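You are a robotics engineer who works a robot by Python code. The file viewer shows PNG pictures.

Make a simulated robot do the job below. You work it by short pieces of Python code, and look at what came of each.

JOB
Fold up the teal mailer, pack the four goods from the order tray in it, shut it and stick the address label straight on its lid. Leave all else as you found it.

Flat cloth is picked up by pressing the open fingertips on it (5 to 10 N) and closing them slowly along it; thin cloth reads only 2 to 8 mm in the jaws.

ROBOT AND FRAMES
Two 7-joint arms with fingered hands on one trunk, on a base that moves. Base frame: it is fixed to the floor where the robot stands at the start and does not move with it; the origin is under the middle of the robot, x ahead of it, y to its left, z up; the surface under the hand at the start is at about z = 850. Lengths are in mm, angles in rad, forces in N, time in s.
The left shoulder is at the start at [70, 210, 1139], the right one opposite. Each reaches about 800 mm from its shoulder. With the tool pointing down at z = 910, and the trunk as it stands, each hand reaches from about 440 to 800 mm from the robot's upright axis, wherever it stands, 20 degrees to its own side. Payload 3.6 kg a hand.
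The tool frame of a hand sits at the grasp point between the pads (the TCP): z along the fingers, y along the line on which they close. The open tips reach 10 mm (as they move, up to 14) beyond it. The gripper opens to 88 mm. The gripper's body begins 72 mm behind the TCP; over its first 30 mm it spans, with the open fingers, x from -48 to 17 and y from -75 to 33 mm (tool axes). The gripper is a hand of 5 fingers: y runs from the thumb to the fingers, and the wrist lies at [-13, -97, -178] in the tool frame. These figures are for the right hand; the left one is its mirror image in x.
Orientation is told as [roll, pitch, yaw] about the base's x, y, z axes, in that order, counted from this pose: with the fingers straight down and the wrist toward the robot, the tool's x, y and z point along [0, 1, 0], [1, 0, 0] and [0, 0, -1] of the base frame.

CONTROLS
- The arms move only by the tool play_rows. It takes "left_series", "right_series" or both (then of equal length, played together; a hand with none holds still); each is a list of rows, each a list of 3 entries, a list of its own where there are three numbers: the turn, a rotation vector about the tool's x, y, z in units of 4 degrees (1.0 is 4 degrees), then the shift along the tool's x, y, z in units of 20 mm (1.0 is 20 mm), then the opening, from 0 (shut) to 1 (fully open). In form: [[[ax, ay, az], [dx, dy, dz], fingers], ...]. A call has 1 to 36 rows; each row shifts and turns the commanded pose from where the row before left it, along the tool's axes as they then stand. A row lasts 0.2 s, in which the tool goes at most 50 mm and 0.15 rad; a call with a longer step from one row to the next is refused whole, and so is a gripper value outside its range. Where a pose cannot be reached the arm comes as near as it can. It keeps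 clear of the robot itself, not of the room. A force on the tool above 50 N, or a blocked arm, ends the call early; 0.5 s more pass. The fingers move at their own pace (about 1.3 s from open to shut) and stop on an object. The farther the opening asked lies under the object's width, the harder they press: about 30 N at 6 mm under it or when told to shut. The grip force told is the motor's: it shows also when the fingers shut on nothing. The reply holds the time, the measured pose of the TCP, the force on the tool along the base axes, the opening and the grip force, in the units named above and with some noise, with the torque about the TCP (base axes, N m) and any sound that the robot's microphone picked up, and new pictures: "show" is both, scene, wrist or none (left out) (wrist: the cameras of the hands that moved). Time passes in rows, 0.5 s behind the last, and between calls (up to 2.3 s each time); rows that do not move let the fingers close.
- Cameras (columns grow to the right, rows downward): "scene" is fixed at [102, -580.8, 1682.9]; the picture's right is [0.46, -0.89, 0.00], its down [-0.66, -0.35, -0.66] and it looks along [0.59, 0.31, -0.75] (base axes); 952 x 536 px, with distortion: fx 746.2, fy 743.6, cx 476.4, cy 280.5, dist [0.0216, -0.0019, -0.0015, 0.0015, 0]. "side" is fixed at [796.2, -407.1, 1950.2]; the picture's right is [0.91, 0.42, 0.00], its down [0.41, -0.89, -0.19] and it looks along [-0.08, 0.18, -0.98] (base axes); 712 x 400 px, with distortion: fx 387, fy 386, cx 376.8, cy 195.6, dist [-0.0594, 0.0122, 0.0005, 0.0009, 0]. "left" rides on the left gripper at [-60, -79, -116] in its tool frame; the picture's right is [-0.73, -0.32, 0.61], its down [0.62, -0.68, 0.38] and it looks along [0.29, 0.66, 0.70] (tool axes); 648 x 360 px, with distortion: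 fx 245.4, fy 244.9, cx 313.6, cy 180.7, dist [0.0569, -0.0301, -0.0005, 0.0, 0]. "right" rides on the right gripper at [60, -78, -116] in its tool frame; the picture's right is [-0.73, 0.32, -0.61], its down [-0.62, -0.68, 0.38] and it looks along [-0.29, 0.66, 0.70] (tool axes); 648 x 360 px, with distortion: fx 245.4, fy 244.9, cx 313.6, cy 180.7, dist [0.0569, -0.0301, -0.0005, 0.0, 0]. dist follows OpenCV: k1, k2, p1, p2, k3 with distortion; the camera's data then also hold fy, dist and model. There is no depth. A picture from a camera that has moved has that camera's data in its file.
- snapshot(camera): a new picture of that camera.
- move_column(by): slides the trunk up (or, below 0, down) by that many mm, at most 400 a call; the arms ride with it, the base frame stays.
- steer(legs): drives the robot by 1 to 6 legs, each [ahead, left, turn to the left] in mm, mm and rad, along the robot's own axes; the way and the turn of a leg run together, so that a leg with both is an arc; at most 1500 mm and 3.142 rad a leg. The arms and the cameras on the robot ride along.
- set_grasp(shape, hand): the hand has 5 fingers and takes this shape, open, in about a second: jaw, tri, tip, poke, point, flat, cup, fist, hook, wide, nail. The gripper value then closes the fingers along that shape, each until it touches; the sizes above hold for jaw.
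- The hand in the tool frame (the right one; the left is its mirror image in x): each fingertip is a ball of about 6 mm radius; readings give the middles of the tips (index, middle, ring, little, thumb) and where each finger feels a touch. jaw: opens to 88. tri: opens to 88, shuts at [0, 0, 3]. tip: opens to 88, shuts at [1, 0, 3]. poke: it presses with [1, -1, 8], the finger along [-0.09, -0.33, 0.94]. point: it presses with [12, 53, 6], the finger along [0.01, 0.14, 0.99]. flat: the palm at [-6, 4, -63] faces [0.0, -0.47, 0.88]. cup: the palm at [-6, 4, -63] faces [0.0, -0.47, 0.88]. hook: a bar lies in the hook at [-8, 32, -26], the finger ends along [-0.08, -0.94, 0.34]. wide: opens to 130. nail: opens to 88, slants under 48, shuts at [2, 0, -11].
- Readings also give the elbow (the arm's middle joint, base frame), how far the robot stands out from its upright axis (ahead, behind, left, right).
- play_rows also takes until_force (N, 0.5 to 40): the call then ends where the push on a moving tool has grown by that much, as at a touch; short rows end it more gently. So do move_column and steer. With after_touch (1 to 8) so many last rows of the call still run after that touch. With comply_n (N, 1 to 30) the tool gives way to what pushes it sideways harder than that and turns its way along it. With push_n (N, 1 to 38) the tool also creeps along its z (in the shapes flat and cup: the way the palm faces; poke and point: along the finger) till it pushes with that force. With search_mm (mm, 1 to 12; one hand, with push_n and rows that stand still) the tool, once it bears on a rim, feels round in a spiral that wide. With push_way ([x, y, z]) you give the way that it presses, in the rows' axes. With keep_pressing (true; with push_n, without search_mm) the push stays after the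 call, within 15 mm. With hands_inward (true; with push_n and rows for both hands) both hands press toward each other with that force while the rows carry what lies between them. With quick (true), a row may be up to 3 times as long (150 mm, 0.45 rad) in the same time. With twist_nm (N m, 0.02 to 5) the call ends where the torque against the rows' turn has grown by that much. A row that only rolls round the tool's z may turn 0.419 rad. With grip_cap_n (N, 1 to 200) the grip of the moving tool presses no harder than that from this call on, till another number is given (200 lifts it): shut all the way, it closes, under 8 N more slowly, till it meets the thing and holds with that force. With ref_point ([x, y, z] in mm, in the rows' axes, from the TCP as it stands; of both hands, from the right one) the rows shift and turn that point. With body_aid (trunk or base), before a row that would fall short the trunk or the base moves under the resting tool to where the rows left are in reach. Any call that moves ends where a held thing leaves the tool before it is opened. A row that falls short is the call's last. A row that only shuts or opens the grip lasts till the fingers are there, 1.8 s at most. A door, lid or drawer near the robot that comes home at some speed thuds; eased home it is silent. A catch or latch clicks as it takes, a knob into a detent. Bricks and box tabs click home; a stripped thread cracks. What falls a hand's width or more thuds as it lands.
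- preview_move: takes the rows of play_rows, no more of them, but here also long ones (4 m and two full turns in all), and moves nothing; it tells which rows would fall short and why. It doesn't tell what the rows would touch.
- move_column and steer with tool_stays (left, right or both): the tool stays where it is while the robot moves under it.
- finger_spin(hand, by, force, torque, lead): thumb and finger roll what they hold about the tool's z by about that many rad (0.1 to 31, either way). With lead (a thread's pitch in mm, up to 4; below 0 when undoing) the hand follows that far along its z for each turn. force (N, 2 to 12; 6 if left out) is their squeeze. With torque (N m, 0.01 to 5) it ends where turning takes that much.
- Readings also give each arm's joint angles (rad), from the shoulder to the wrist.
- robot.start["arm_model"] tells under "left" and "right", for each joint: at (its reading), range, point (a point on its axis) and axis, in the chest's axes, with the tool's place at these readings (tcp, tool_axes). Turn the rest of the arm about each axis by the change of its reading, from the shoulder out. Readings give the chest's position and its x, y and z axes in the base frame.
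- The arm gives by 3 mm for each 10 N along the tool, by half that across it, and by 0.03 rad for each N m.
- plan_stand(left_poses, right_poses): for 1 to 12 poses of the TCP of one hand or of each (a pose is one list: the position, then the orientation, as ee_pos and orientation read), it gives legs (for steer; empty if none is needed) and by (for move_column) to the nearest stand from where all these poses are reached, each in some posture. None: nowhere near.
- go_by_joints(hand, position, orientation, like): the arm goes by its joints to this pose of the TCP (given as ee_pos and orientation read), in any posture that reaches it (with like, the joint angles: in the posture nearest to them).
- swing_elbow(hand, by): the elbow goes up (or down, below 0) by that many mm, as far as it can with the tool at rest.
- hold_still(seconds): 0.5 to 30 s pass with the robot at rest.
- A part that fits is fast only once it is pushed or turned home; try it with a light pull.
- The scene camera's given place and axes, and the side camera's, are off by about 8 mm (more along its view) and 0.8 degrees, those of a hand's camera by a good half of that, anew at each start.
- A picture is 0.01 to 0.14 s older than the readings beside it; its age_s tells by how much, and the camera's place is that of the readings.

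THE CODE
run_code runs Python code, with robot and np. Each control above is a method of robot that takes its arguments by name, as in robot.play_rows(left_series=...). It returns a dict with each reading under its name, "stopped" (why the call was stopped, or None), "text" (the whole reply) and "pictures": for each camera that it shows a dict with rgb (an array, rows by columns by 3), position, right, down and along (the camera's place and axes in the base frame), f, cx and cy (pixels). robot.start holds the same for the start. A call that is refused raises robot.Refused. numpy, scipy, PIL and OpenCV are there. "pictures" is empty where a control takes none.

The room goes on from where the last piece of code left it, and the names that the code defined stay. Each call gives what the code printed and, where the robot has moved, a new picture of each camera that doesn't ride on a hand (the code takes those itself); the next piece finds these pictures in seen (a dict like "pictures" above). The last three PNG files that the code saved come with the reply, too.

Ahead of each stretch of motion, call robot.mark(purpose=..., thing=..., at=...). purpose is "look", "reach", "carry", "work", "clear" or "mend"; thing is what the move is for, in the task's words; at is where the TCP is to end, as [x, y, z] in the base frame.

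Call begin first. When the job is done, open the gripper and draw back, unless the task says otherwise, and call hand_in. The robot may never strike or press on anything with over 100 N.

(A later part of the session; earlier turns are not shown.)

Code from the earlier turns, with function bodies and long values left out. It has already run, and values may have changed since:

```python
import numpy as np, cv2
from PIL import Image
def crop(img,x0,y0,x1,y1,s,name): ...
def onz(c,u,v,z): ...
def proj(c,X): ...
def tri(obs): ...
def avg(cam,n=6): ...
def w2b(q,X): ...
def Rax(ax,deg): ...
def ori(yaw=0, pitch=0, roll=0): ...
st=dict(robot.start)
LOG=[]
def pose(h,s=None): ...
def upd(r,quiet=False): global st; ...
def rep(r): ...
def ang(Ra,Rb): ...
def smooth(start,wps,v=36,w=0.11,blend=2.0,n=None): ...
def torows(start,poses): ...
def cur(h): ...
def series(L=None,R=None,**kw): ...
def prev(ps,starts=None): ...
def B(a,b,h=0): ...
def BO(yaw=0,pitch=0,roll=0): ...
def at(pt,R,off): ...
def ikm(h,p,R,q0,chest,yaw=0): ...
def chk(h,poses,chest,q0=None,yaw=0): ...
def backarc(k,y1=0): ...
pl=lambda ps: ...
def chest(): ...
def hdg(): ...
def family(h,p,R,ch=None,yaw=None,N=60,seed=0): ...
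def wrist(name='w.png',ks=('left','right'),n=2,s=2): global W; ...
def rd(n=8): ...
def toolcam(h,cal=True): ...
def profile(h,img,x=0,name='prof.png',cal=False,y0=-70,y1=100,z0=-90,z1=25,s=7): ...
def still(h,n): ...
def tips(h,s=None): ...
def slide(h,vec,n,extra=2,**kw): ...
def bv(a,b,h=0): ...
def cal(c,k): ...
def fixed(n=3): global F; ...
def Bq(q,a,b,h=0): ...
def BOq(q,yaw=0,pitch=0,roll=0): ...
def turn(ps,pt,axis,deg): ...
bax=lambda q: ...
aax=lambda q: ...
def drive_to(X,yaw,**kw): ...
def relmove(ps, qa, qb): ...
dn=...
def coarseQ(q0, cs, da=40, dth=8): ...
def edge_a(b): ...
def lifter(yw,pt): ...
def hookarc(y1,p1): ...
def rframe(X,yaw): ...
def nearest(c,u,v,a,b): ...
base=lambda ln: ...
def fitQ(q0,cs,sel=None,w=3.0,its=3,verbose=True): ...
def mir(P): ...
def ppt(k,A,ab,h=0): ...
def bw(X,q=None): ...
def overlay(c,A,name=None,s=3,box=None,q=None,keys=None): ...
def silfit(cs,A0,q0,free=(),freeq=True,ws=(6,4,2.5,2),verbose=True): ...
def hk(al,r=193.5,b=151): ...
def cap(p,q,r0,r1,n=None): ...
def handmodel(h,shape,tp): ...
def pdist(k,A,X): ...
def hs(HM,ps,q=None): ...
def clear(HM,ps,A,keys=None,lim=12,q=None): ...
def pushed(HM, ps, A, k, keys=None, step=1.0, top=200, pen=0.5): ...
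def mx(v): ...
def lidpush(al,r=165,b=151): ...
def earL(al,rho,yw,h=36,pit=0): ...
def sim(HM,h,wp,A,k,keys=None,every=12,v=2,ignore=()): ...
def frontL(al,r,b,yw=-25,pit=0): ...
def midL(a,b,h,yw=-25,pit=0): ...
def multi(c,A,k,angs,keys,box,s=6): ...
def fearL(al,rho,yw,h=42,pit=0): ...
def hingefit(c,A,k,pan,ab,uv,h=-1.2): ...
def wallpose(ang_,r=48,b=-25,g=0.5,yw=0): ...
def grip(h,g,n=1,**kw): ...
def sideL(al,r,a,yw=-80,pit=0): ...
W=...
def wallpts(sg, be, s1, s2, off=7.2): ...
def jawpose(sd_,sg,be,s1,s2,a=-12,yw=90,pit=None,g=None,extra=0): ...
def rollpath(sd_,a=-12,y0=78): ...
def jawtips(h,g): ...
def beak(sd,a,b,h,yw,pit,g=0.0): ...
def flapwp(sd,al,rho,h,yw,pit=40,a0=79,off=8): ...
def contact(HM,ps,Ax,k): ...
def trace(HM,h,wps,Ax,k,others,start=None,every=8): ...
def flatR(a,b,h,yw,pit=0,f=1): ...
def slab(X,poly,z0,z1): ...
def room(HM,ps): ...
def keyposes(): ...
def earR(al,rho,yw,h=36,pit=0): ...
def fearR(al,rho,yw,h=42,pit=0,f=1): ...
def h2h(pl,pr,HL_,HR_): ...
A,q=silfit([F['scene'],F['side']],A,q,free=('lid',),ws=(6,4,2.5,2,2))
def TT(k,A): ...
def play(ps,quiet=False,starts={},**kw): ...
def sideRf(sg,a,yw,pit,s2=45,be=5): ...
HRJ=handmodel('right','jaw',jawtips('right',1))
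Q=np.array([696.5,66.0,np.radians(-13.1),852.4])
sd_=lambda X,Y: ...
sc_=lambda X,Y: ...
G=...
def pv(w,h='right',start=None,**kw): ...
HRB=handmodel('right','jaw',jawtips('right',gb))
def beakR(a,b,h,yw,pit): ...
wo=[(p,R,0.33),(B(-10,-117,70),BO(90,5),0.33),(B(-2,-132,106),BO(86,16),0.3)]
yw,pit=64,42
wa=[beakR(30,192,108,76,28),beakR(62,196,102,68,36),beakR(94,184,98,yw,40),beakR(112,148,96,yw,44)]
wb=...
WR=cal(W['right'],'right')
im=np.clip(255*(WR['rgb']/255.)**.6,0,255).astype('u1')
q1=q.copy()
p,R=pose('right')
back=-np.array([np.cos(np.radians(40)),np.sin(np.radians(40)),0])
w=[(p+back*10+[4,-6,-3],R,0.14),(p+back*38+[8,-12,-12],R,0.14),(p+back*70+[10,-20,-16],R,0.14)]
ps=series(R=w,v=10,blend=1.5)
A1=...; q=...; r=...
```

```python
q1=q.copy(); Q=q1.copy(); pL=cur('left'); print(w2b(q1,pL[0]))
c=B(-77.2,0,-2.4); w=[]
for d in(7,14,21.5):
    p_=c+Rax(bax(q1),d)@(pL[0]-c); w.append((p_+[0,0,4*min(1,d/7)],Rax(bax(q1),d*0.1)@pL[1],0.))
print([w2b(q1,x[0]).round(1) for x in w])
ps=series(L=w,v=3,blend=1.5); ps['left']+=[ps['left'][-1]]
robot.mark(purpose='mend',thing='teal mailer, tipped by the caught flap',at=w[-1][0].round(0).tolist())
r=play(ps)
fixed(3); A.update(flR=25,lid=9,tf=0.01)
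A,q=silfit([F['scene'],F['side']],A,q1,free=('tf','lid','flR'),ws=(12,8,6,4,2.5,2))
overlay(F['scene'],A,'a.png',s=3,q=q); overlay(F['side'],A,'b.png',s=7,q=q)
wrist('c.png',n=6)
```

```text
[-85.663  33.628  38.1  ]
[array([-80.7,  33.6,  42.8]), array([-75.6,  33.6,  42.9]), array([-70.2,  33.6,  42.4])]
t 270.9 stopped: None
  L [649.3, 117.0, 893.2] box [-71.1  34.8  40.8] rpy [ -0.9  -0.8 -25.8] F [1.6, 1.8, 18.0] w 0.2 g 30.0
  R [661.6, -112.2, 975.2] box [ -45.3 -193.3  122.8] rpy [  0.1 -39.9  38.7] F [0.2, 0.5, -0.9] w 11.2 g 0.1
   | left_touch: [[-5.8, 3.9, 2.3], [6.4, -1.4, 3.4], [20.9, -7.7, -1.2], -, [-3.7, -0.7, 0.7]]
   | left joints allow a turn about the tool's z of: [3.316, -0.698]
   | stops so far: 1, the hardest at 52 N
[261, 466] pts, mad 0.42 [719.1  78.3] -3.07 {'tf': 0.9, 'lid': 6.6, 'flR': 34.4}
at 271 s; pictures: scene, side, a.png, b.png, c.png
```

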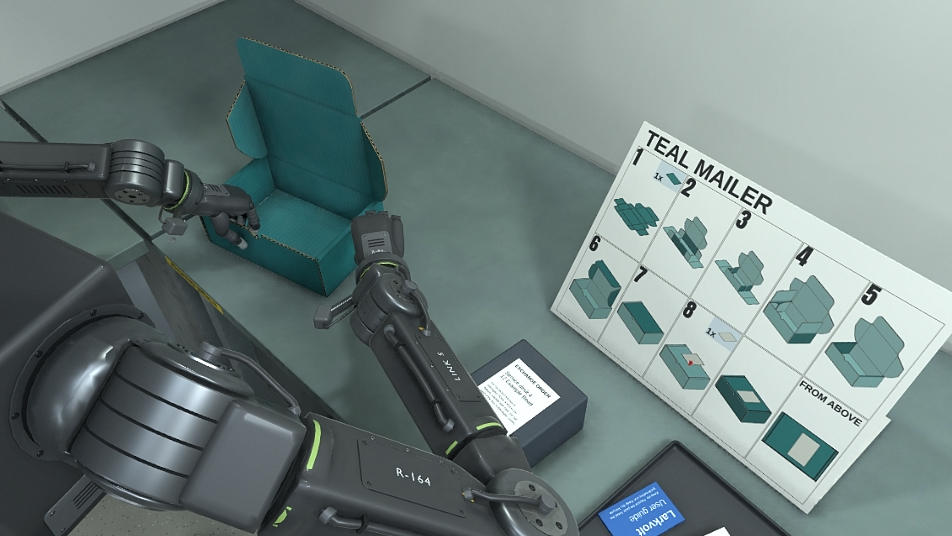

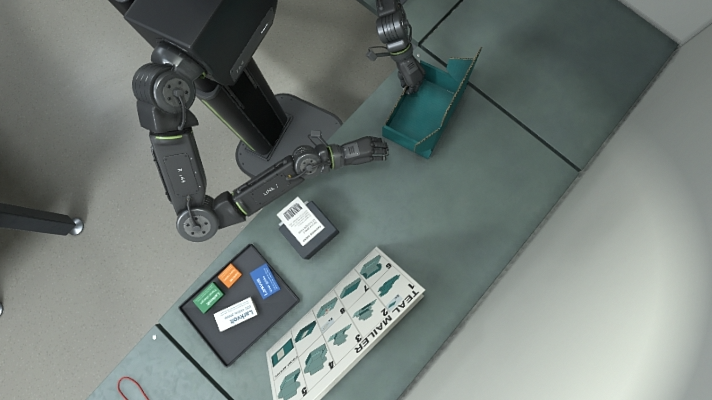

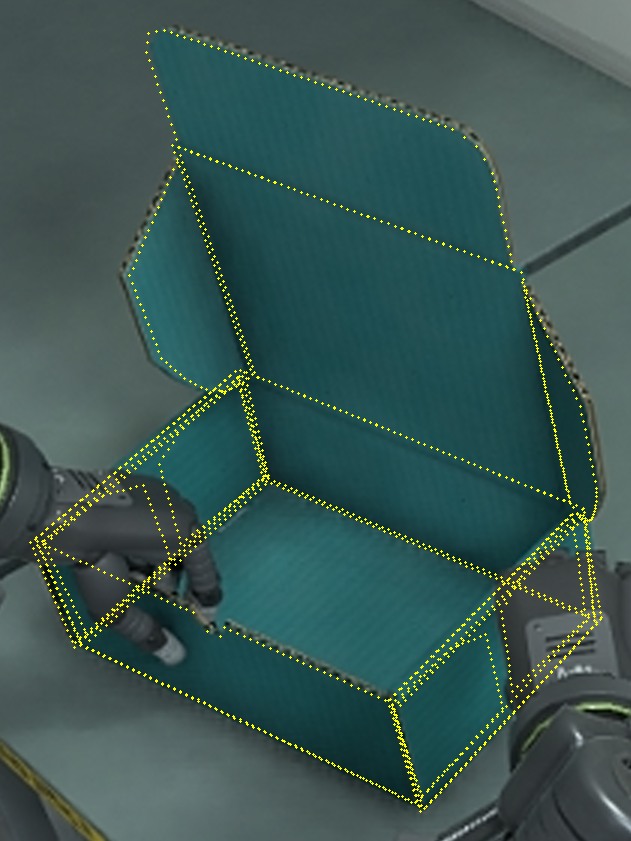

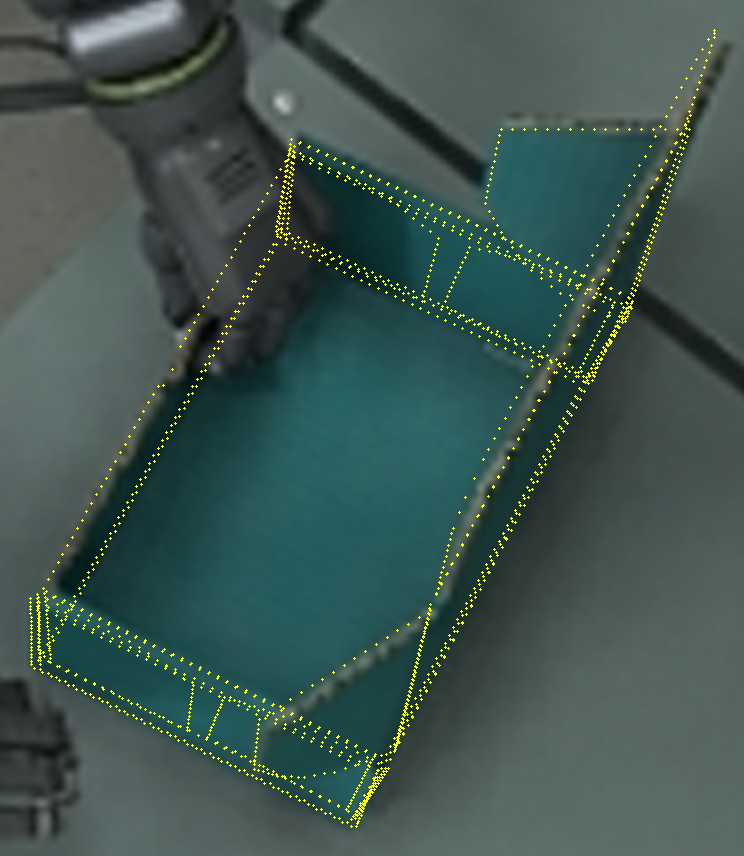

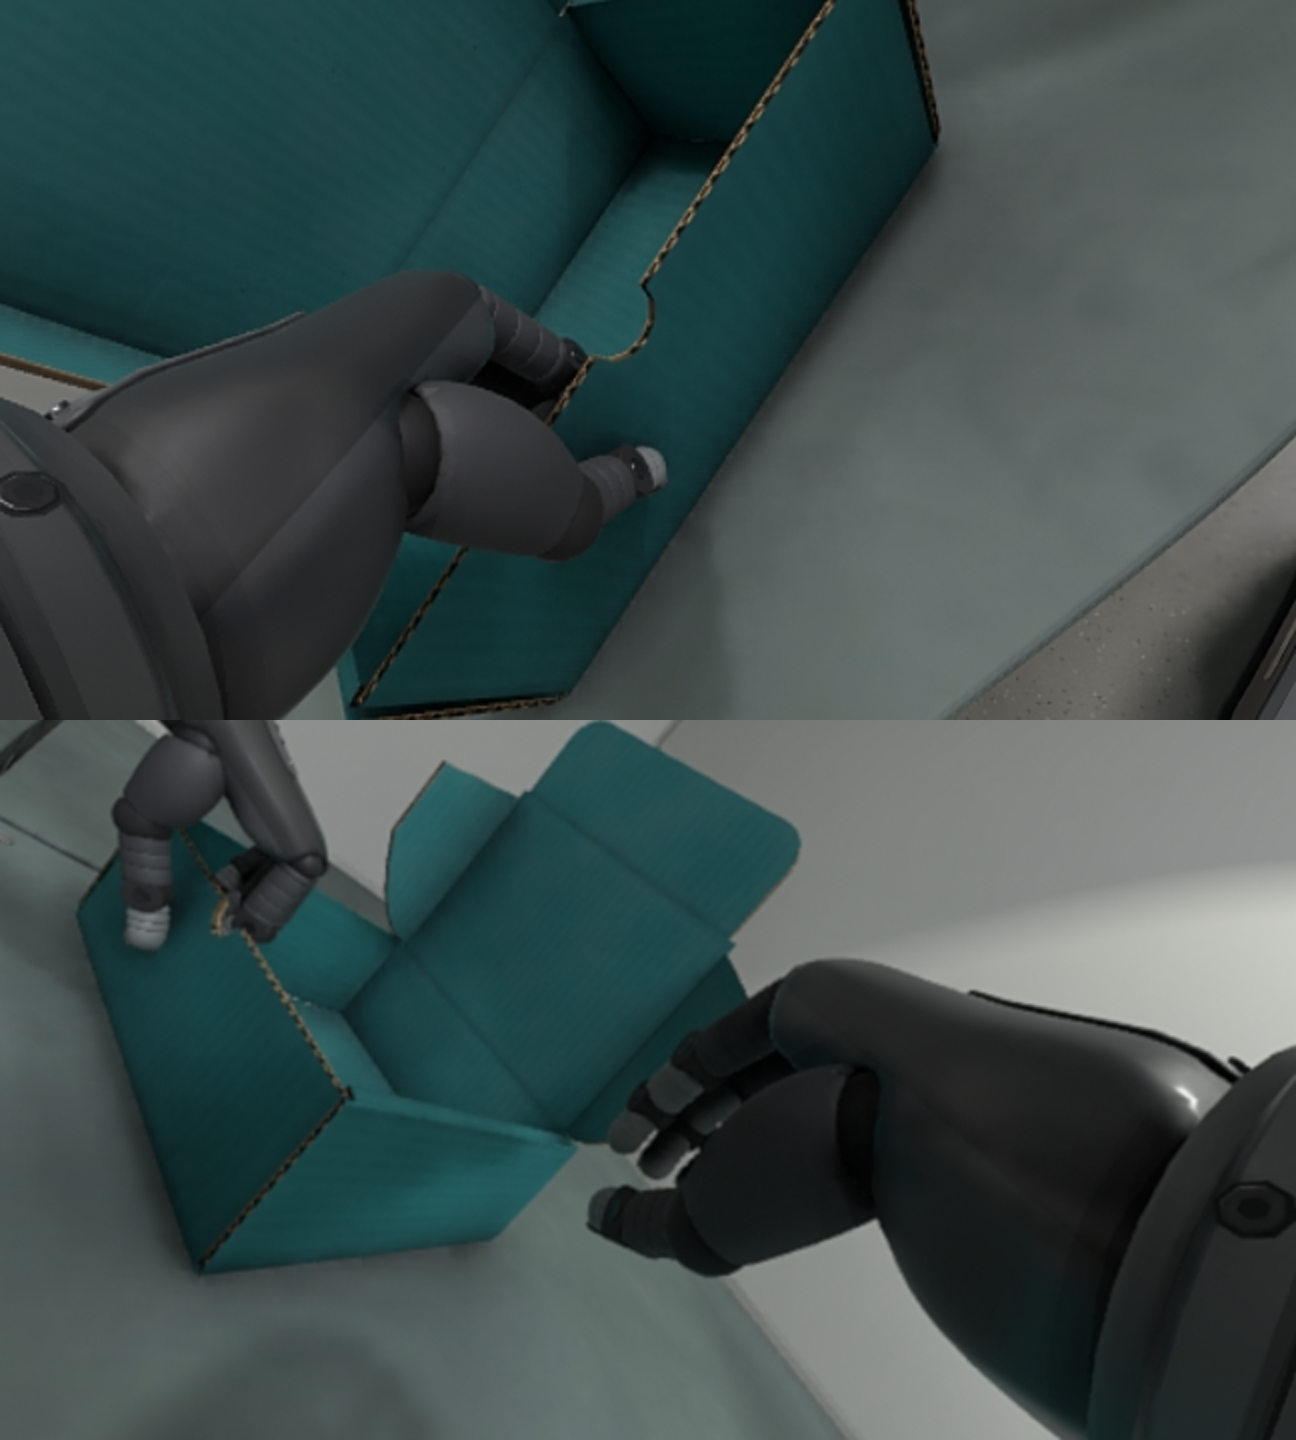

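```python
Q=q.copy(); A['tf']=0
c=avg('left',16); WL=cal(c,'left')
def enh(c,box,s,g=.5,gain=1.0):
    x0,y0,x1,y1=box; im=c['rgb'][y0:y1,x0:x1].astype('f4'); im=cv2.resize(im,None,fx=s,fy=s,interpolation=cv2.INTER_CUBIC)
    return np.clip(255*gain*(np.clip(im,0,255)/255.)**g,0,255).astype('u1')
box=(270,0,420,110); im=enh(WL,box,9,.7,2.2); im2=im.copy()
def drawpts(im,c,X,box,s,col=(255,255,0)):
    for u,v in (proj(c,X)-box[:2]+.5)*s:
        if abs(u)<9999: cv2.circle(im,(int(u),int(v)),2,col,-1)
for b,col in((-109.4,(255,255,0)),(-100,(255,0,0))): drawpts(im2,WL,bw(np.c_[np.linspace(-74,74.8,40),np.full(40,b),np.zeros(40)]),box,9,col)
drawpts(im2,WL,bw(np.c_[np.full(30,74.8),np.linspace(-109.4,0,30),np.zeros(30)]),box,9)
drawpts(im2,WL,bw(ppt('inR',A,np.linspace((74,-201),(71,-276),20),-2.4)),box,9,(0,255,255))
Image.fromarray(im).save('a.png'); Image.fromarray(im2).save('b.png')
```

```text
at 271 s; pictures: a.png, b.png
```

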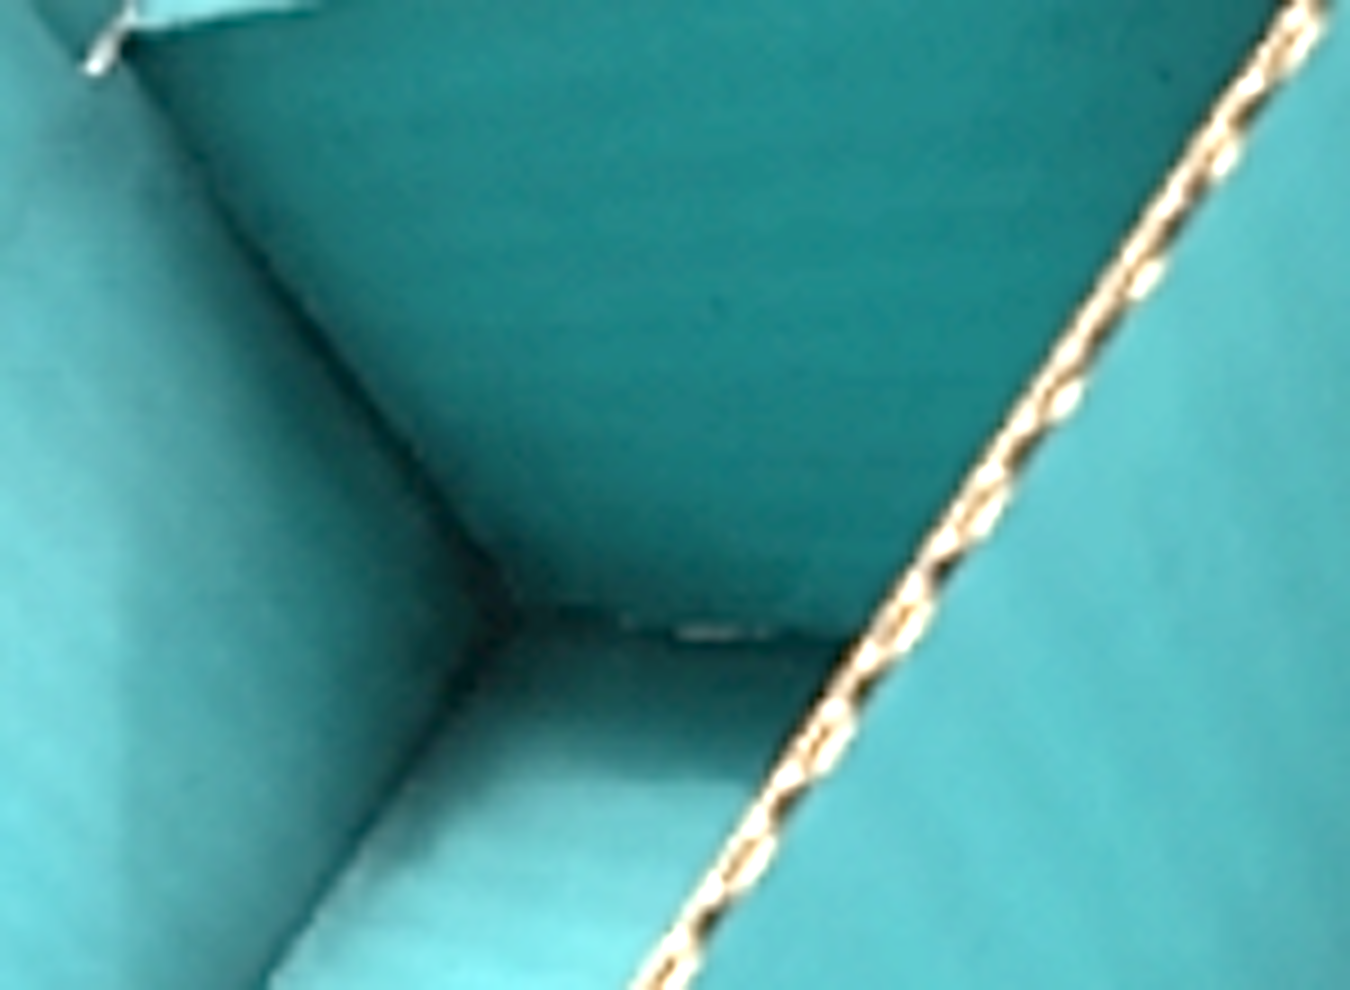

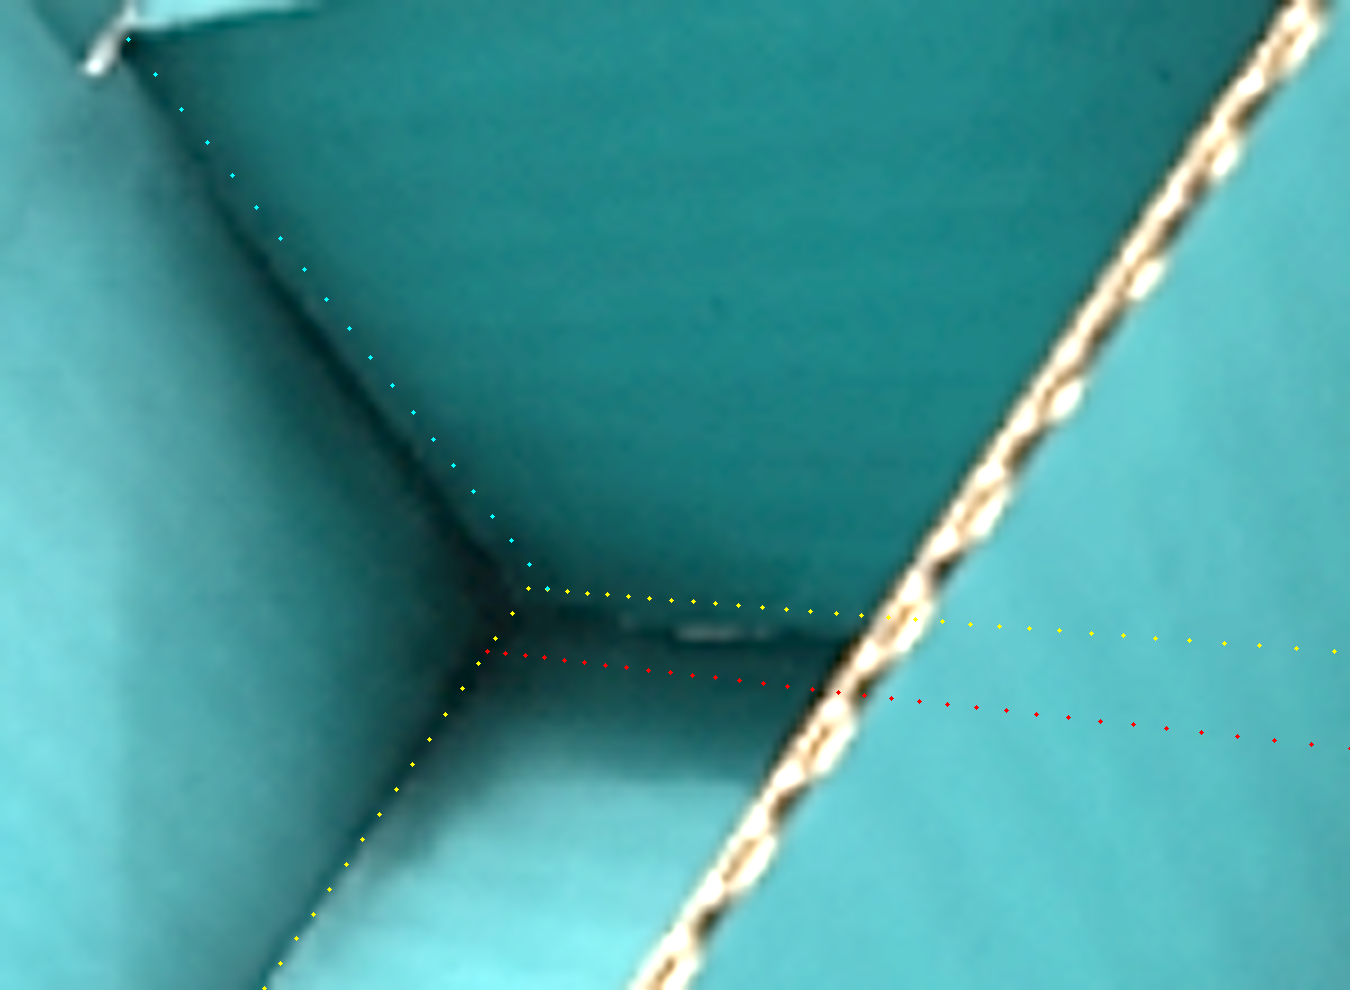

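```python
Q=q.copy(); A.update(lid=6.6,flR=34)
def reachall():
    print(' place',[chk('right',[(B(0,b,h),BO(0,0)) for h in(12,60,130)],chest(),yaw=hdg()) for b in(35,-57)])
    print(' Ltuck',[chk('left',[(B(74,b,247),BO(yw,0)),(B(74,b,247),BO(yw,20)),(B(60,b,235),BO(yw,45)),(B(55,b,225),BO(yw,70)),(B(-15,b,195),BO(yw,70)),(B(-70,b,100),BO(yw,50))],chest(),yaw=hdg()) for b,yw in((-40,-6),(10,-6))])
    print(' Rflap',chk('right',[beakR(70,160,160,80,35),beakR(45,140,160,70,35),beakR(30,112,160,60,35),beakR(0,112,130,60,35),beakR(20,60,170,60,10),beakR(-40,50,90,40,10)],chest(),yaw=hdg()))
    print(' label',[chk('right',[(B(-45,0,h),BO(0,pit)) for h in(85,120)],chest(),yaw=hdg()) for pit in(60,75,88)])
for X,Y,yw in((719,78,-3),(690,30,-3),(670,20,-3),(680,20,-10)):
    Q=np.array([X,Y,np.radians(yw),852.4]); print(X,Y,yw); reachall()
Q=q.copy()
```

```text
719 78 -3
 place ['0.06 0.04 0.13', '0.02 0.12 0.18']
 Ltuck ['0.19 0.32 0.27 0.30 0.29 0.33', '0.18 0.36 0.40 0.40 0.33 0.32']
 Rflap 0.51 0.63 0.79 0.76 0.05 0.61
 label ['0.17 0.19', '0.15 0.19', '0.02 0.10']
690 30 -3
 place ['0.01 0.17 0.19', '0.06 0.13 0.19']
 Ltuck ['0.20 0.25 0.08 0.22 0.30 0.34', '0.20 0.29 0.20 0.25 0.28 0.29']
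 Rflap 0.53 0.64 0.70 0.63 0.10 0.51
 label ['0.29 0.30', '0.30 0.33', '0.09 0.18']
670 20 -3
 place ['0.00 0.15 0.19', '0.02 0.15 0.19']
 Ltuck ['0.21 0.23 0.02 0.23 0.32 0.32', '0.19 0.25 0.11 0.21 0.28 0.25']
 Rflap 0.52 0.64 0.61 0.55 0.17 0.42
 label ['0.32 0.33', '0.33 0.36', '0.11 0.20']
680 20 -10
 place ['0.00 0.13 0.17', '0.01 0.13 0.18']
 Ltuck ['0.22 0.30 0.19 0.27 0.31 0.29', '0.20 0.34 0.33 0.36 0.33 0.27']
 Rflap 0.50 0.67 0.52 0.46 0.62 0.31
 label ['0.23 0.23', '0.22 0.25', '0.04 0.11']
at 271 s; pictures: none, as the robot has not moved
```

```python
pL,RL=pose('left')
wl=[(pL+[0,0,6],RL,0.45),(B(-76,35,62),RL,0.45),(B(-78,45,110),BO(-20,4),0.45),(B(-90,215,175),BO(-18,15),0.45)]
Pw=G['white'][0]; yw=G['white'][1]
hov=(Pw+[0,0,70],ori(yw,0),0.85)
wr=[(np.array([650,-270,990.]),ori(22,24),.45),(np.array([600,-480,975.]),ori(-12,10),.7),hov]
n=20
psL=smooth(cur('left'),[wl[0]+(1.6,),wl[1]+(14,),wl[2]+(22,),wl[3]+(26,)],n=n); psR=smooth(cur('right'),wr,n=n)
print([w2b(Q,x[0]).round(0).tolist()+[round(x[2],2)] for x in psL[:9]])
print([room(HRJ,x)['label'][1] for x in psR],[room(HRJ,x)['disp'][1] for x in psR])
ps={'left':psL,'right':psR}; r=prev(ps)
# whole chain for the first item
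chain=wr+[(Pw,hov[1],.6),(Pw+[0,0,70],hov[1],.6),(np.array([600,-480,985.]),ori(-14,6),.6),(np.array([655,-250,1000.]),ori(0,10),.6),(B(-35,-40,135),BO(0,6),.6),(B(-8,35,105),BO(0,0),.6),(B(0,35,12),BO(0,0),.6)]
r=pv(chain)
```

```text
[[-72.0, 35.0, 41.0, 0.03], [-72.0, 35.0, 42.0, 0.09], [-72.0, 35.0, 43.0, 0.19], [-72.0, 35.0, 45.0, 0.28], [-72.0, 35.0, 46.0, 0.37], [-73.0, 35.0, 51.0, 0.43], [-75.0, 36.0, 61.0, 0.45], [-76.0, 38.0, 75.0, 0.45], [-77.0, 41.0, 92.0, 0.45]]
[84, 86, 93, 104, 86, 61, 41, 33, 33, 32, 35, 53, 76, 102, 130, 153, 167, 184, 197, 203] [88, 92, 102, 94, 71, 50, 39, 38, 38, 37, 37, 44, 63, 87, 113, 141, 159, 174, 186, 191]
preview: every row is in reach
left fingertips at the last pose, as now bent (base frame): [[644.0, 290.0, 1020.0], [645.0, 303.0, 1018.0], [644.0, 319.0, 1021.0], [650.0, 331.0, 1030.0], [635.0, 293.0, 1019.0]]
right fingertips at the last pose, as now bent (base frame): [[503.0, -680.0, 932.0], [494.0, -691.0, 932.0], [486.0, -702.0, 935.0], [480.0, -713.0, 945.0], [480.0, -668.0, 932.0]]
24 right hand would fall short: row 24 (row 24: the arm would meet the other arm; short by 12.0 mm and 0.0 rad; the last pose is in reach with the trunk moved by -50.0 mm; with body_aid the robot looks for a place from which the rows are in reach)
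at 271 s; pictures: scene, side
```

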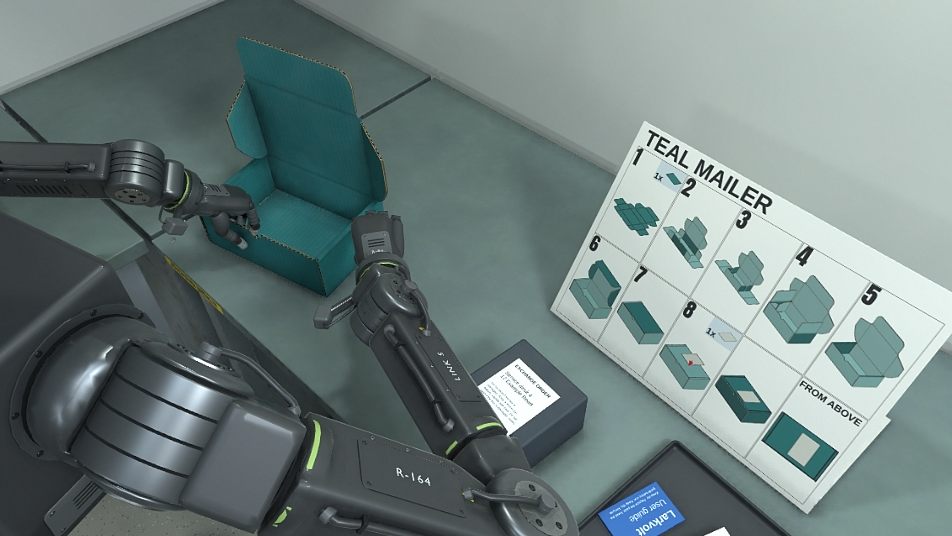

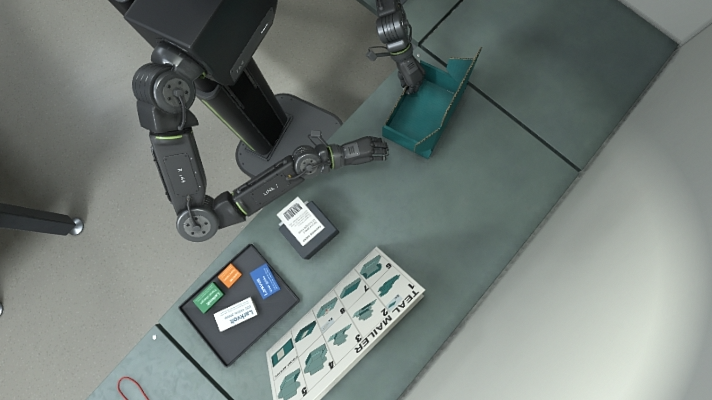

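```python
robot.mark(purpose='reach',thing='white box in the order tray',at=Pw.round(0).tolist())
r=play(ps)
fixed(3); A,q=silfit([F['scene'],F['side']],A,Q,free=('lid','flR'),ws=(6,4,2.5,2))
overlay(F['scene'],A,'a.png',s=3,q=q)
W['right']=avg('right',6); W['left']=avg('left',6)
Image.fromarray(cv2.resize(W['right']['rgb'],None,fx=2.4,fy=2.4,interpolation=cv2.INTER_CUBIC)).save('b.png')
Image.fromarray(enh(W['left'],(250,0,648,260),4,.7,1.4)).save('c.png')
```

```text
t 276.2 stopped: None
  L [639.7, 296.8, 1023.1] box [-90.9 214.  170.7] rpy [  0.  -13.9 -20.7] F [0.0, -0.2, 0.5] w 39.1 g 0.0
  R [490.7, -677.0, 934.9] box [-187.6 -766.4   82.5] rpy [ -0.1  -0.2 -39.3] F [-1.3, -0.3, 0.4] w 76.3 g 0.1
   | left joints allow a turn about the tool's z of: [0.0, 0.0]
   | right joints allow a turn about the tool's z of: [1.222, -1.571]
   | stops so far: 1, the hardest at 52 N
[321, 487] pts, mad 0.45 [718.2  78.9] -2.71 {'lid': 7.1, 'flR': 34.5}
at 276 s; pictures: scene, side, a.png, b.png, c.png
```

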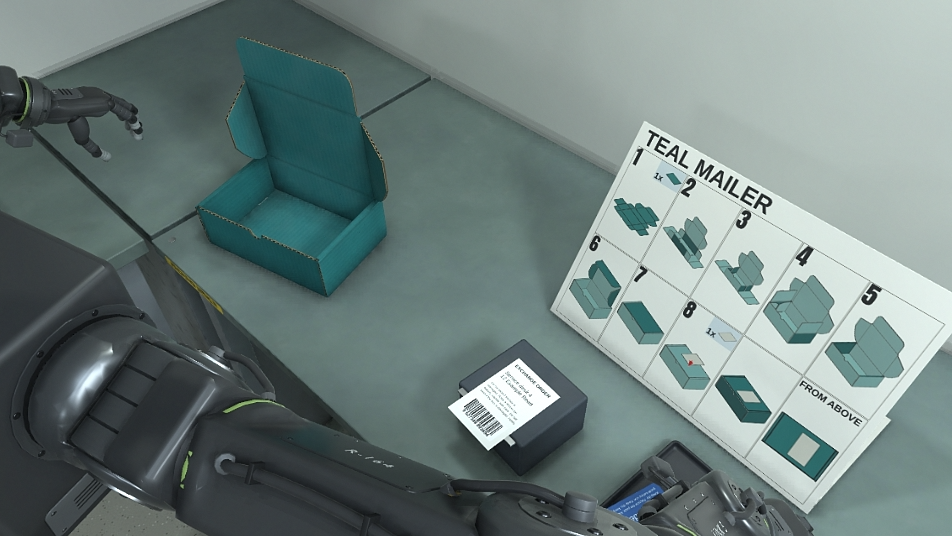

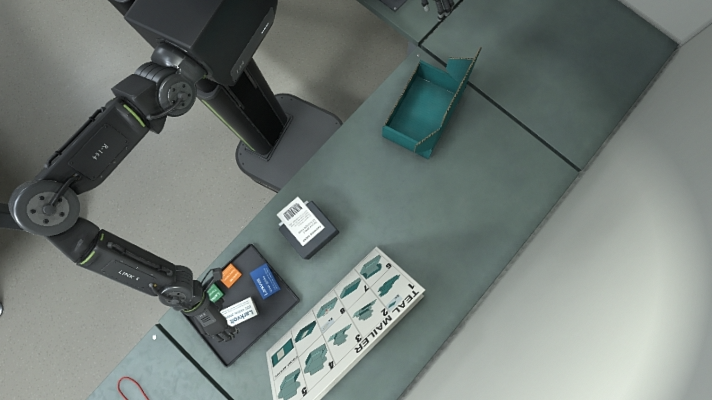

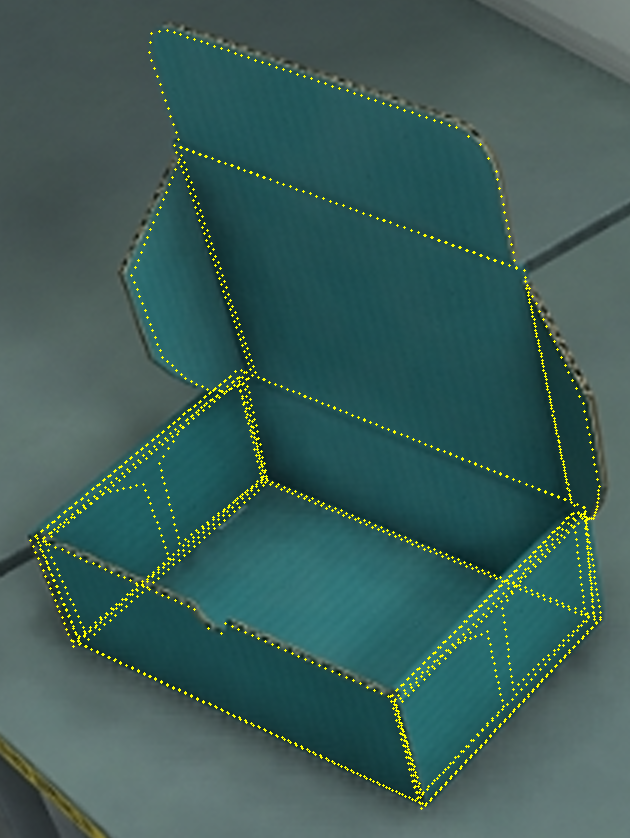

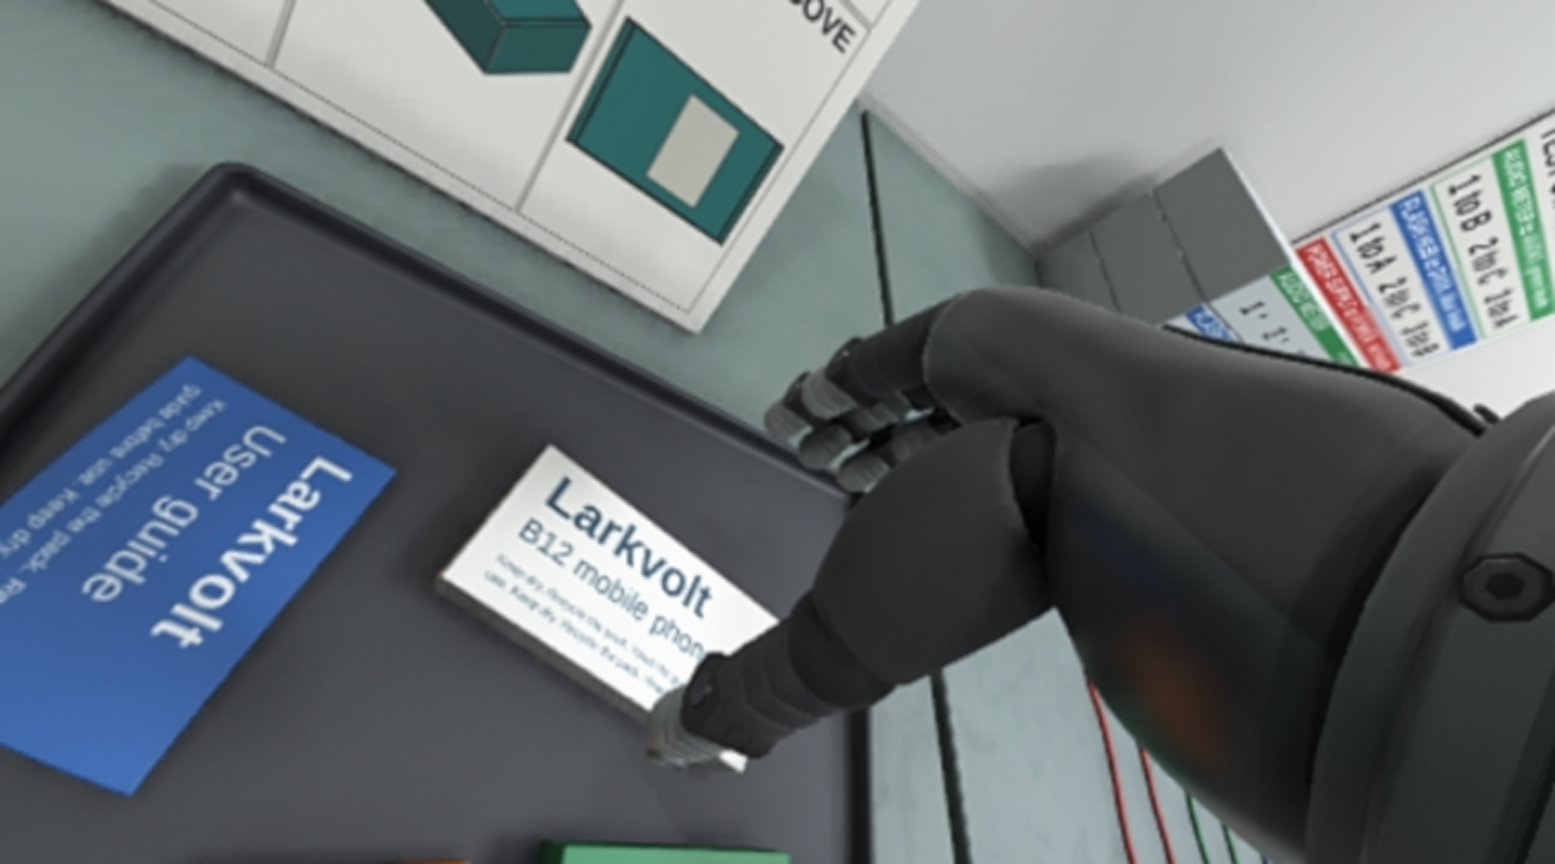

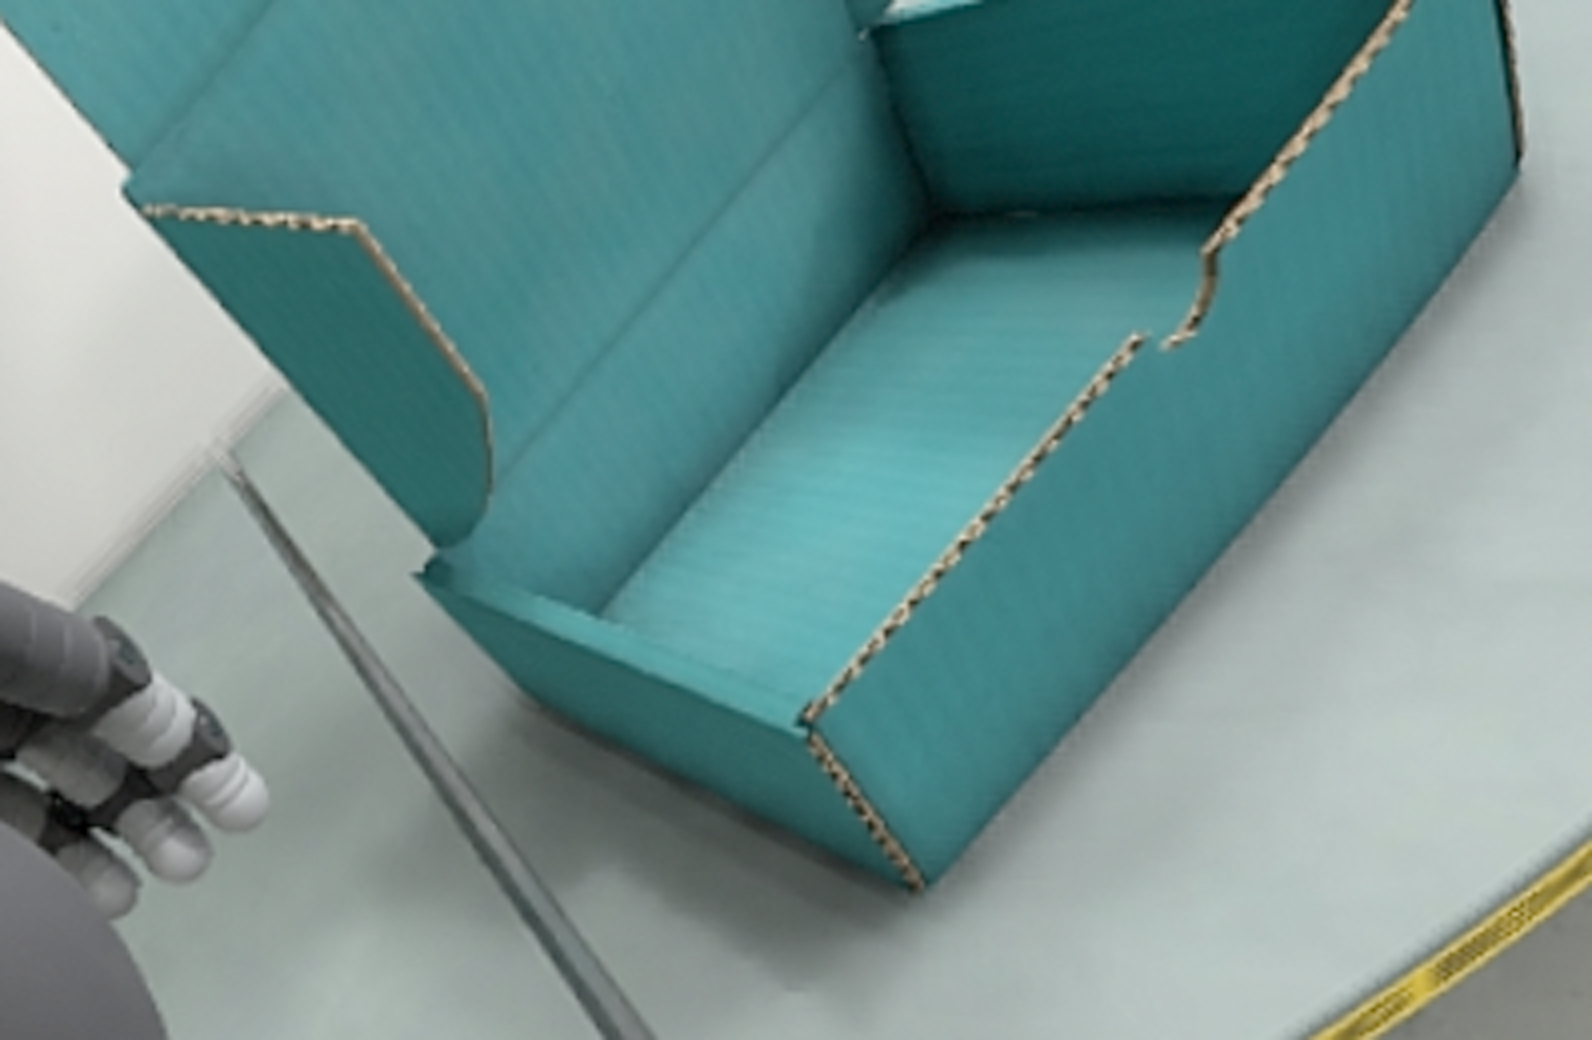

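```python
Q=q.copy(); WR=cal(W['right'],'right'); Fside0=F['side']
wr_=lambda X,Y:(WR,X/2.4-.5,Y/2.4-.5)
for n,o in(('white FL',[sd_(701,636),wr_(550,444),sc_(921,535)]),('white NL',[sd_(643,492),wr_(441,575)]),('white NR',[sd_(347,634),wr_(744,771)]),('guide FL',[sd_(886,437),wr_(188,356),sc_(580,309)]),('guide FR',[sd_(750,522),wr_(397,470),sc_(726,496)]),('guide NR',[sd_(637,305),wr_(130,797)]),('green FL',[sd_(431,473),wr_(562,846)]),('green FR',[sd_(269,632),wr_(789,853)])):
    X,e=tri(o); print(n,X.round(1),e)
Image.fromarray(enh(WR,(0,130,340,360),4.5,.6,1.2)).save('a.png')
```

```text
white FL [ 543.9 -651.3  867.9] [array([-0.4,  0.3]), array([-2.1, -1.1]), array([0.1, 0.6])]
white NL [ 503.3 -617.9  867.4] [array([-0.4,  0.5]), array([-3.2,  0.2])]
white NR [ 433.3 -702.3  872.4] [array([-0.4, -0.1]), array([-0.9, -1.4])]
guide FL [ 569.1 -565.1  855.4] [array([-0. ,  0.1]), array([-1.4, -1. ]), array([0.1, 0.7])]
guide FR [ 538.8 -610.9  855.8] [array([-0.1, -0.2]), array([-1.6, -1.6]), array([0.8, 1.1])]
guide NR [ 465.9 -563.5  848.7] [array([-0., -0.]), array([-0.,  0.])]
green FL [ 433.6 -642.7  873. ] [array([-0.7,  0.1]), array([-2.3, -2. ])]
green FR [ 408.3 -713.2  873.2] [array([-0.5, -0.2]), array([-0.8, -2.2])]
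at 276 s; pictures: a.png
```

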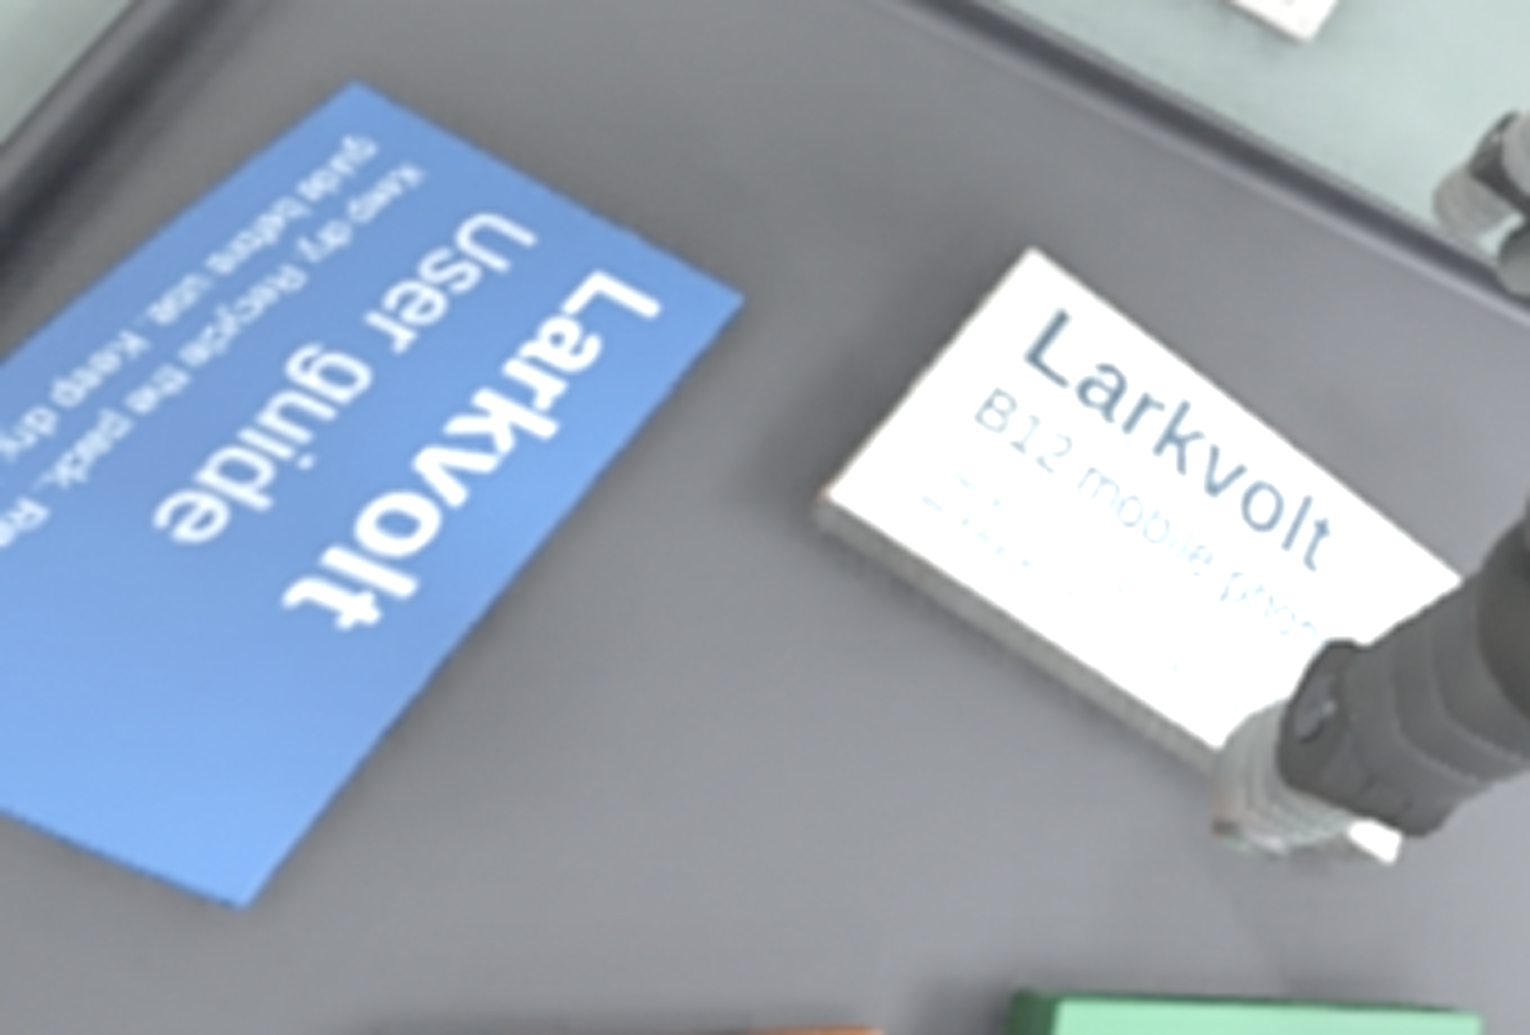

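```python
wz=lambda X,Y,z:onz(WR,X/2.4-.5,Y/2.4-.5,z)
FL,NL,NR=wz(550,444,868),wz(441,575,868),wz(744,771,868)
print(FL.round(1),NL.round(1),NR.round(1),np.linalg.norm(FL-NL),np.linalg.norm(NR-NL),np.degrees(np.arctan2(*(NL-NR)[1::-1]))-90,np.degrees(np.arctan2(*(FL-NL)[1::-1])))
cW=(FL+NR)/2; print('centre',cW.round(1))
# thickness from the near face
for t in(10,14,18): print(t,((proj(WR,NL-[0,0,t])[0]-[0,130]+.5)*4.5).round(0),((proj(WR,(NL*.4+NR*.6)-[0,0,t])[0]-[0,130]+.5)*4.5).round(0))
print('guide',[wz(*x,856).round(1) for x in((188,356),(397,470),(130,797))])
print('green',[wz(*x,874).round(1) for x in((562,846),(789,853))])
```

```text
[ 543.  -652.8  868. ] [ 503.1 -619.6  868. ] [ 431.4 -706.1  868. ] 51.84897277579066 112.33678372962102 -39.69485214473606 -39.76649113366893
centre [ 487.2 -679.4  868. ]
10 [810. 508.] [1164.  732.]
14 [804. 514.] [1154.  734.]
18 [797. 519.] [1143.  736.]
guide [array([ 568.1, -565.9,  856. ]), array([ 537.5, -611.8,  856. ]), array([ 466., -564.,  856.])]
green [array([ 432.4, -643.6,  874. ]), array([ 407.1, -713. ,  874. ])]
at 276 s; pictures: none, as the robot has not moved
```

```python
Rw=ori(-39.7,0); Pw=np.array([*cW[:2],863.5])+Rw[:,0]*3
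ps=series(R=[(Pw+[0,0,22],Rw,.82),(Pw,Rw,.8,9)],v=26,blend=1.5)
robot.mark(purpose='reach',thing='white box (mobile phone)',at=Pw.round(0).tolist())
r=play(ps); print(np.array(st['right_ee_pos'])-Pw)
if not r['stopped'] and abs(r['right_force'][2])<6:
    r=grip('right',0.4,n=2,grip_cap_n=16)
```

```text
t 277.7 stopped: None
  L [639.7, 296.7, 1023.0] box [-88.7 213.9 170.6] rpy [  0.  -13.9 -20.7] F [-0.5, 0.6, -0.1] w 39.1 g 0.1
  R [487.7, -677.0, 864.3] box [-194.5 -765.9   11.9] rpy [ -0.1   0.3 -39.8] F [-0.2, 0.2, 2.3] w 69.7 g 0.1
   | right_touch: [-, [-7.2, 42.5, 9.8], -, -, -]
   | right joints allow a turn about the tool's z of: [1.396, -1.745]
   | stops so far: 1, the hardest at 52 N
[-1.394  0.111  0.8  ]
t 279.0 stopped: None
  L [639.6, 296.7, 1023.0] box [-88.8 213.9 170.6] rpy [  0.  -13.9 -20.7] F [-1.4, -0.4, 0.3] w 39.1 g 0.0
  R [487.4, -677.3, 864.1] box [-194.8 -766.2   11.7] rpy [ -0.1   0.2 -39.8] F [0.2, -0.3, 1.8] w 44.9 g 16.8
   | left_mean force: [-0.01, 0.11, 0.02]
   | right_mean force: [0.05, -0.23, 1.13]
   | right_touch: [[5.7, 26.9, 4.2], [-9.2, 25.8, 4.6], [-23.1, 26.0, -0.3], -, [0.9, -25.8, 2.8]]
   | right joints allow a turn about the tool's z of: [1.396, -1.745]
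   | stops so far: 1, the hardest at 52 N
at 279 s; pictures: scene, side
```

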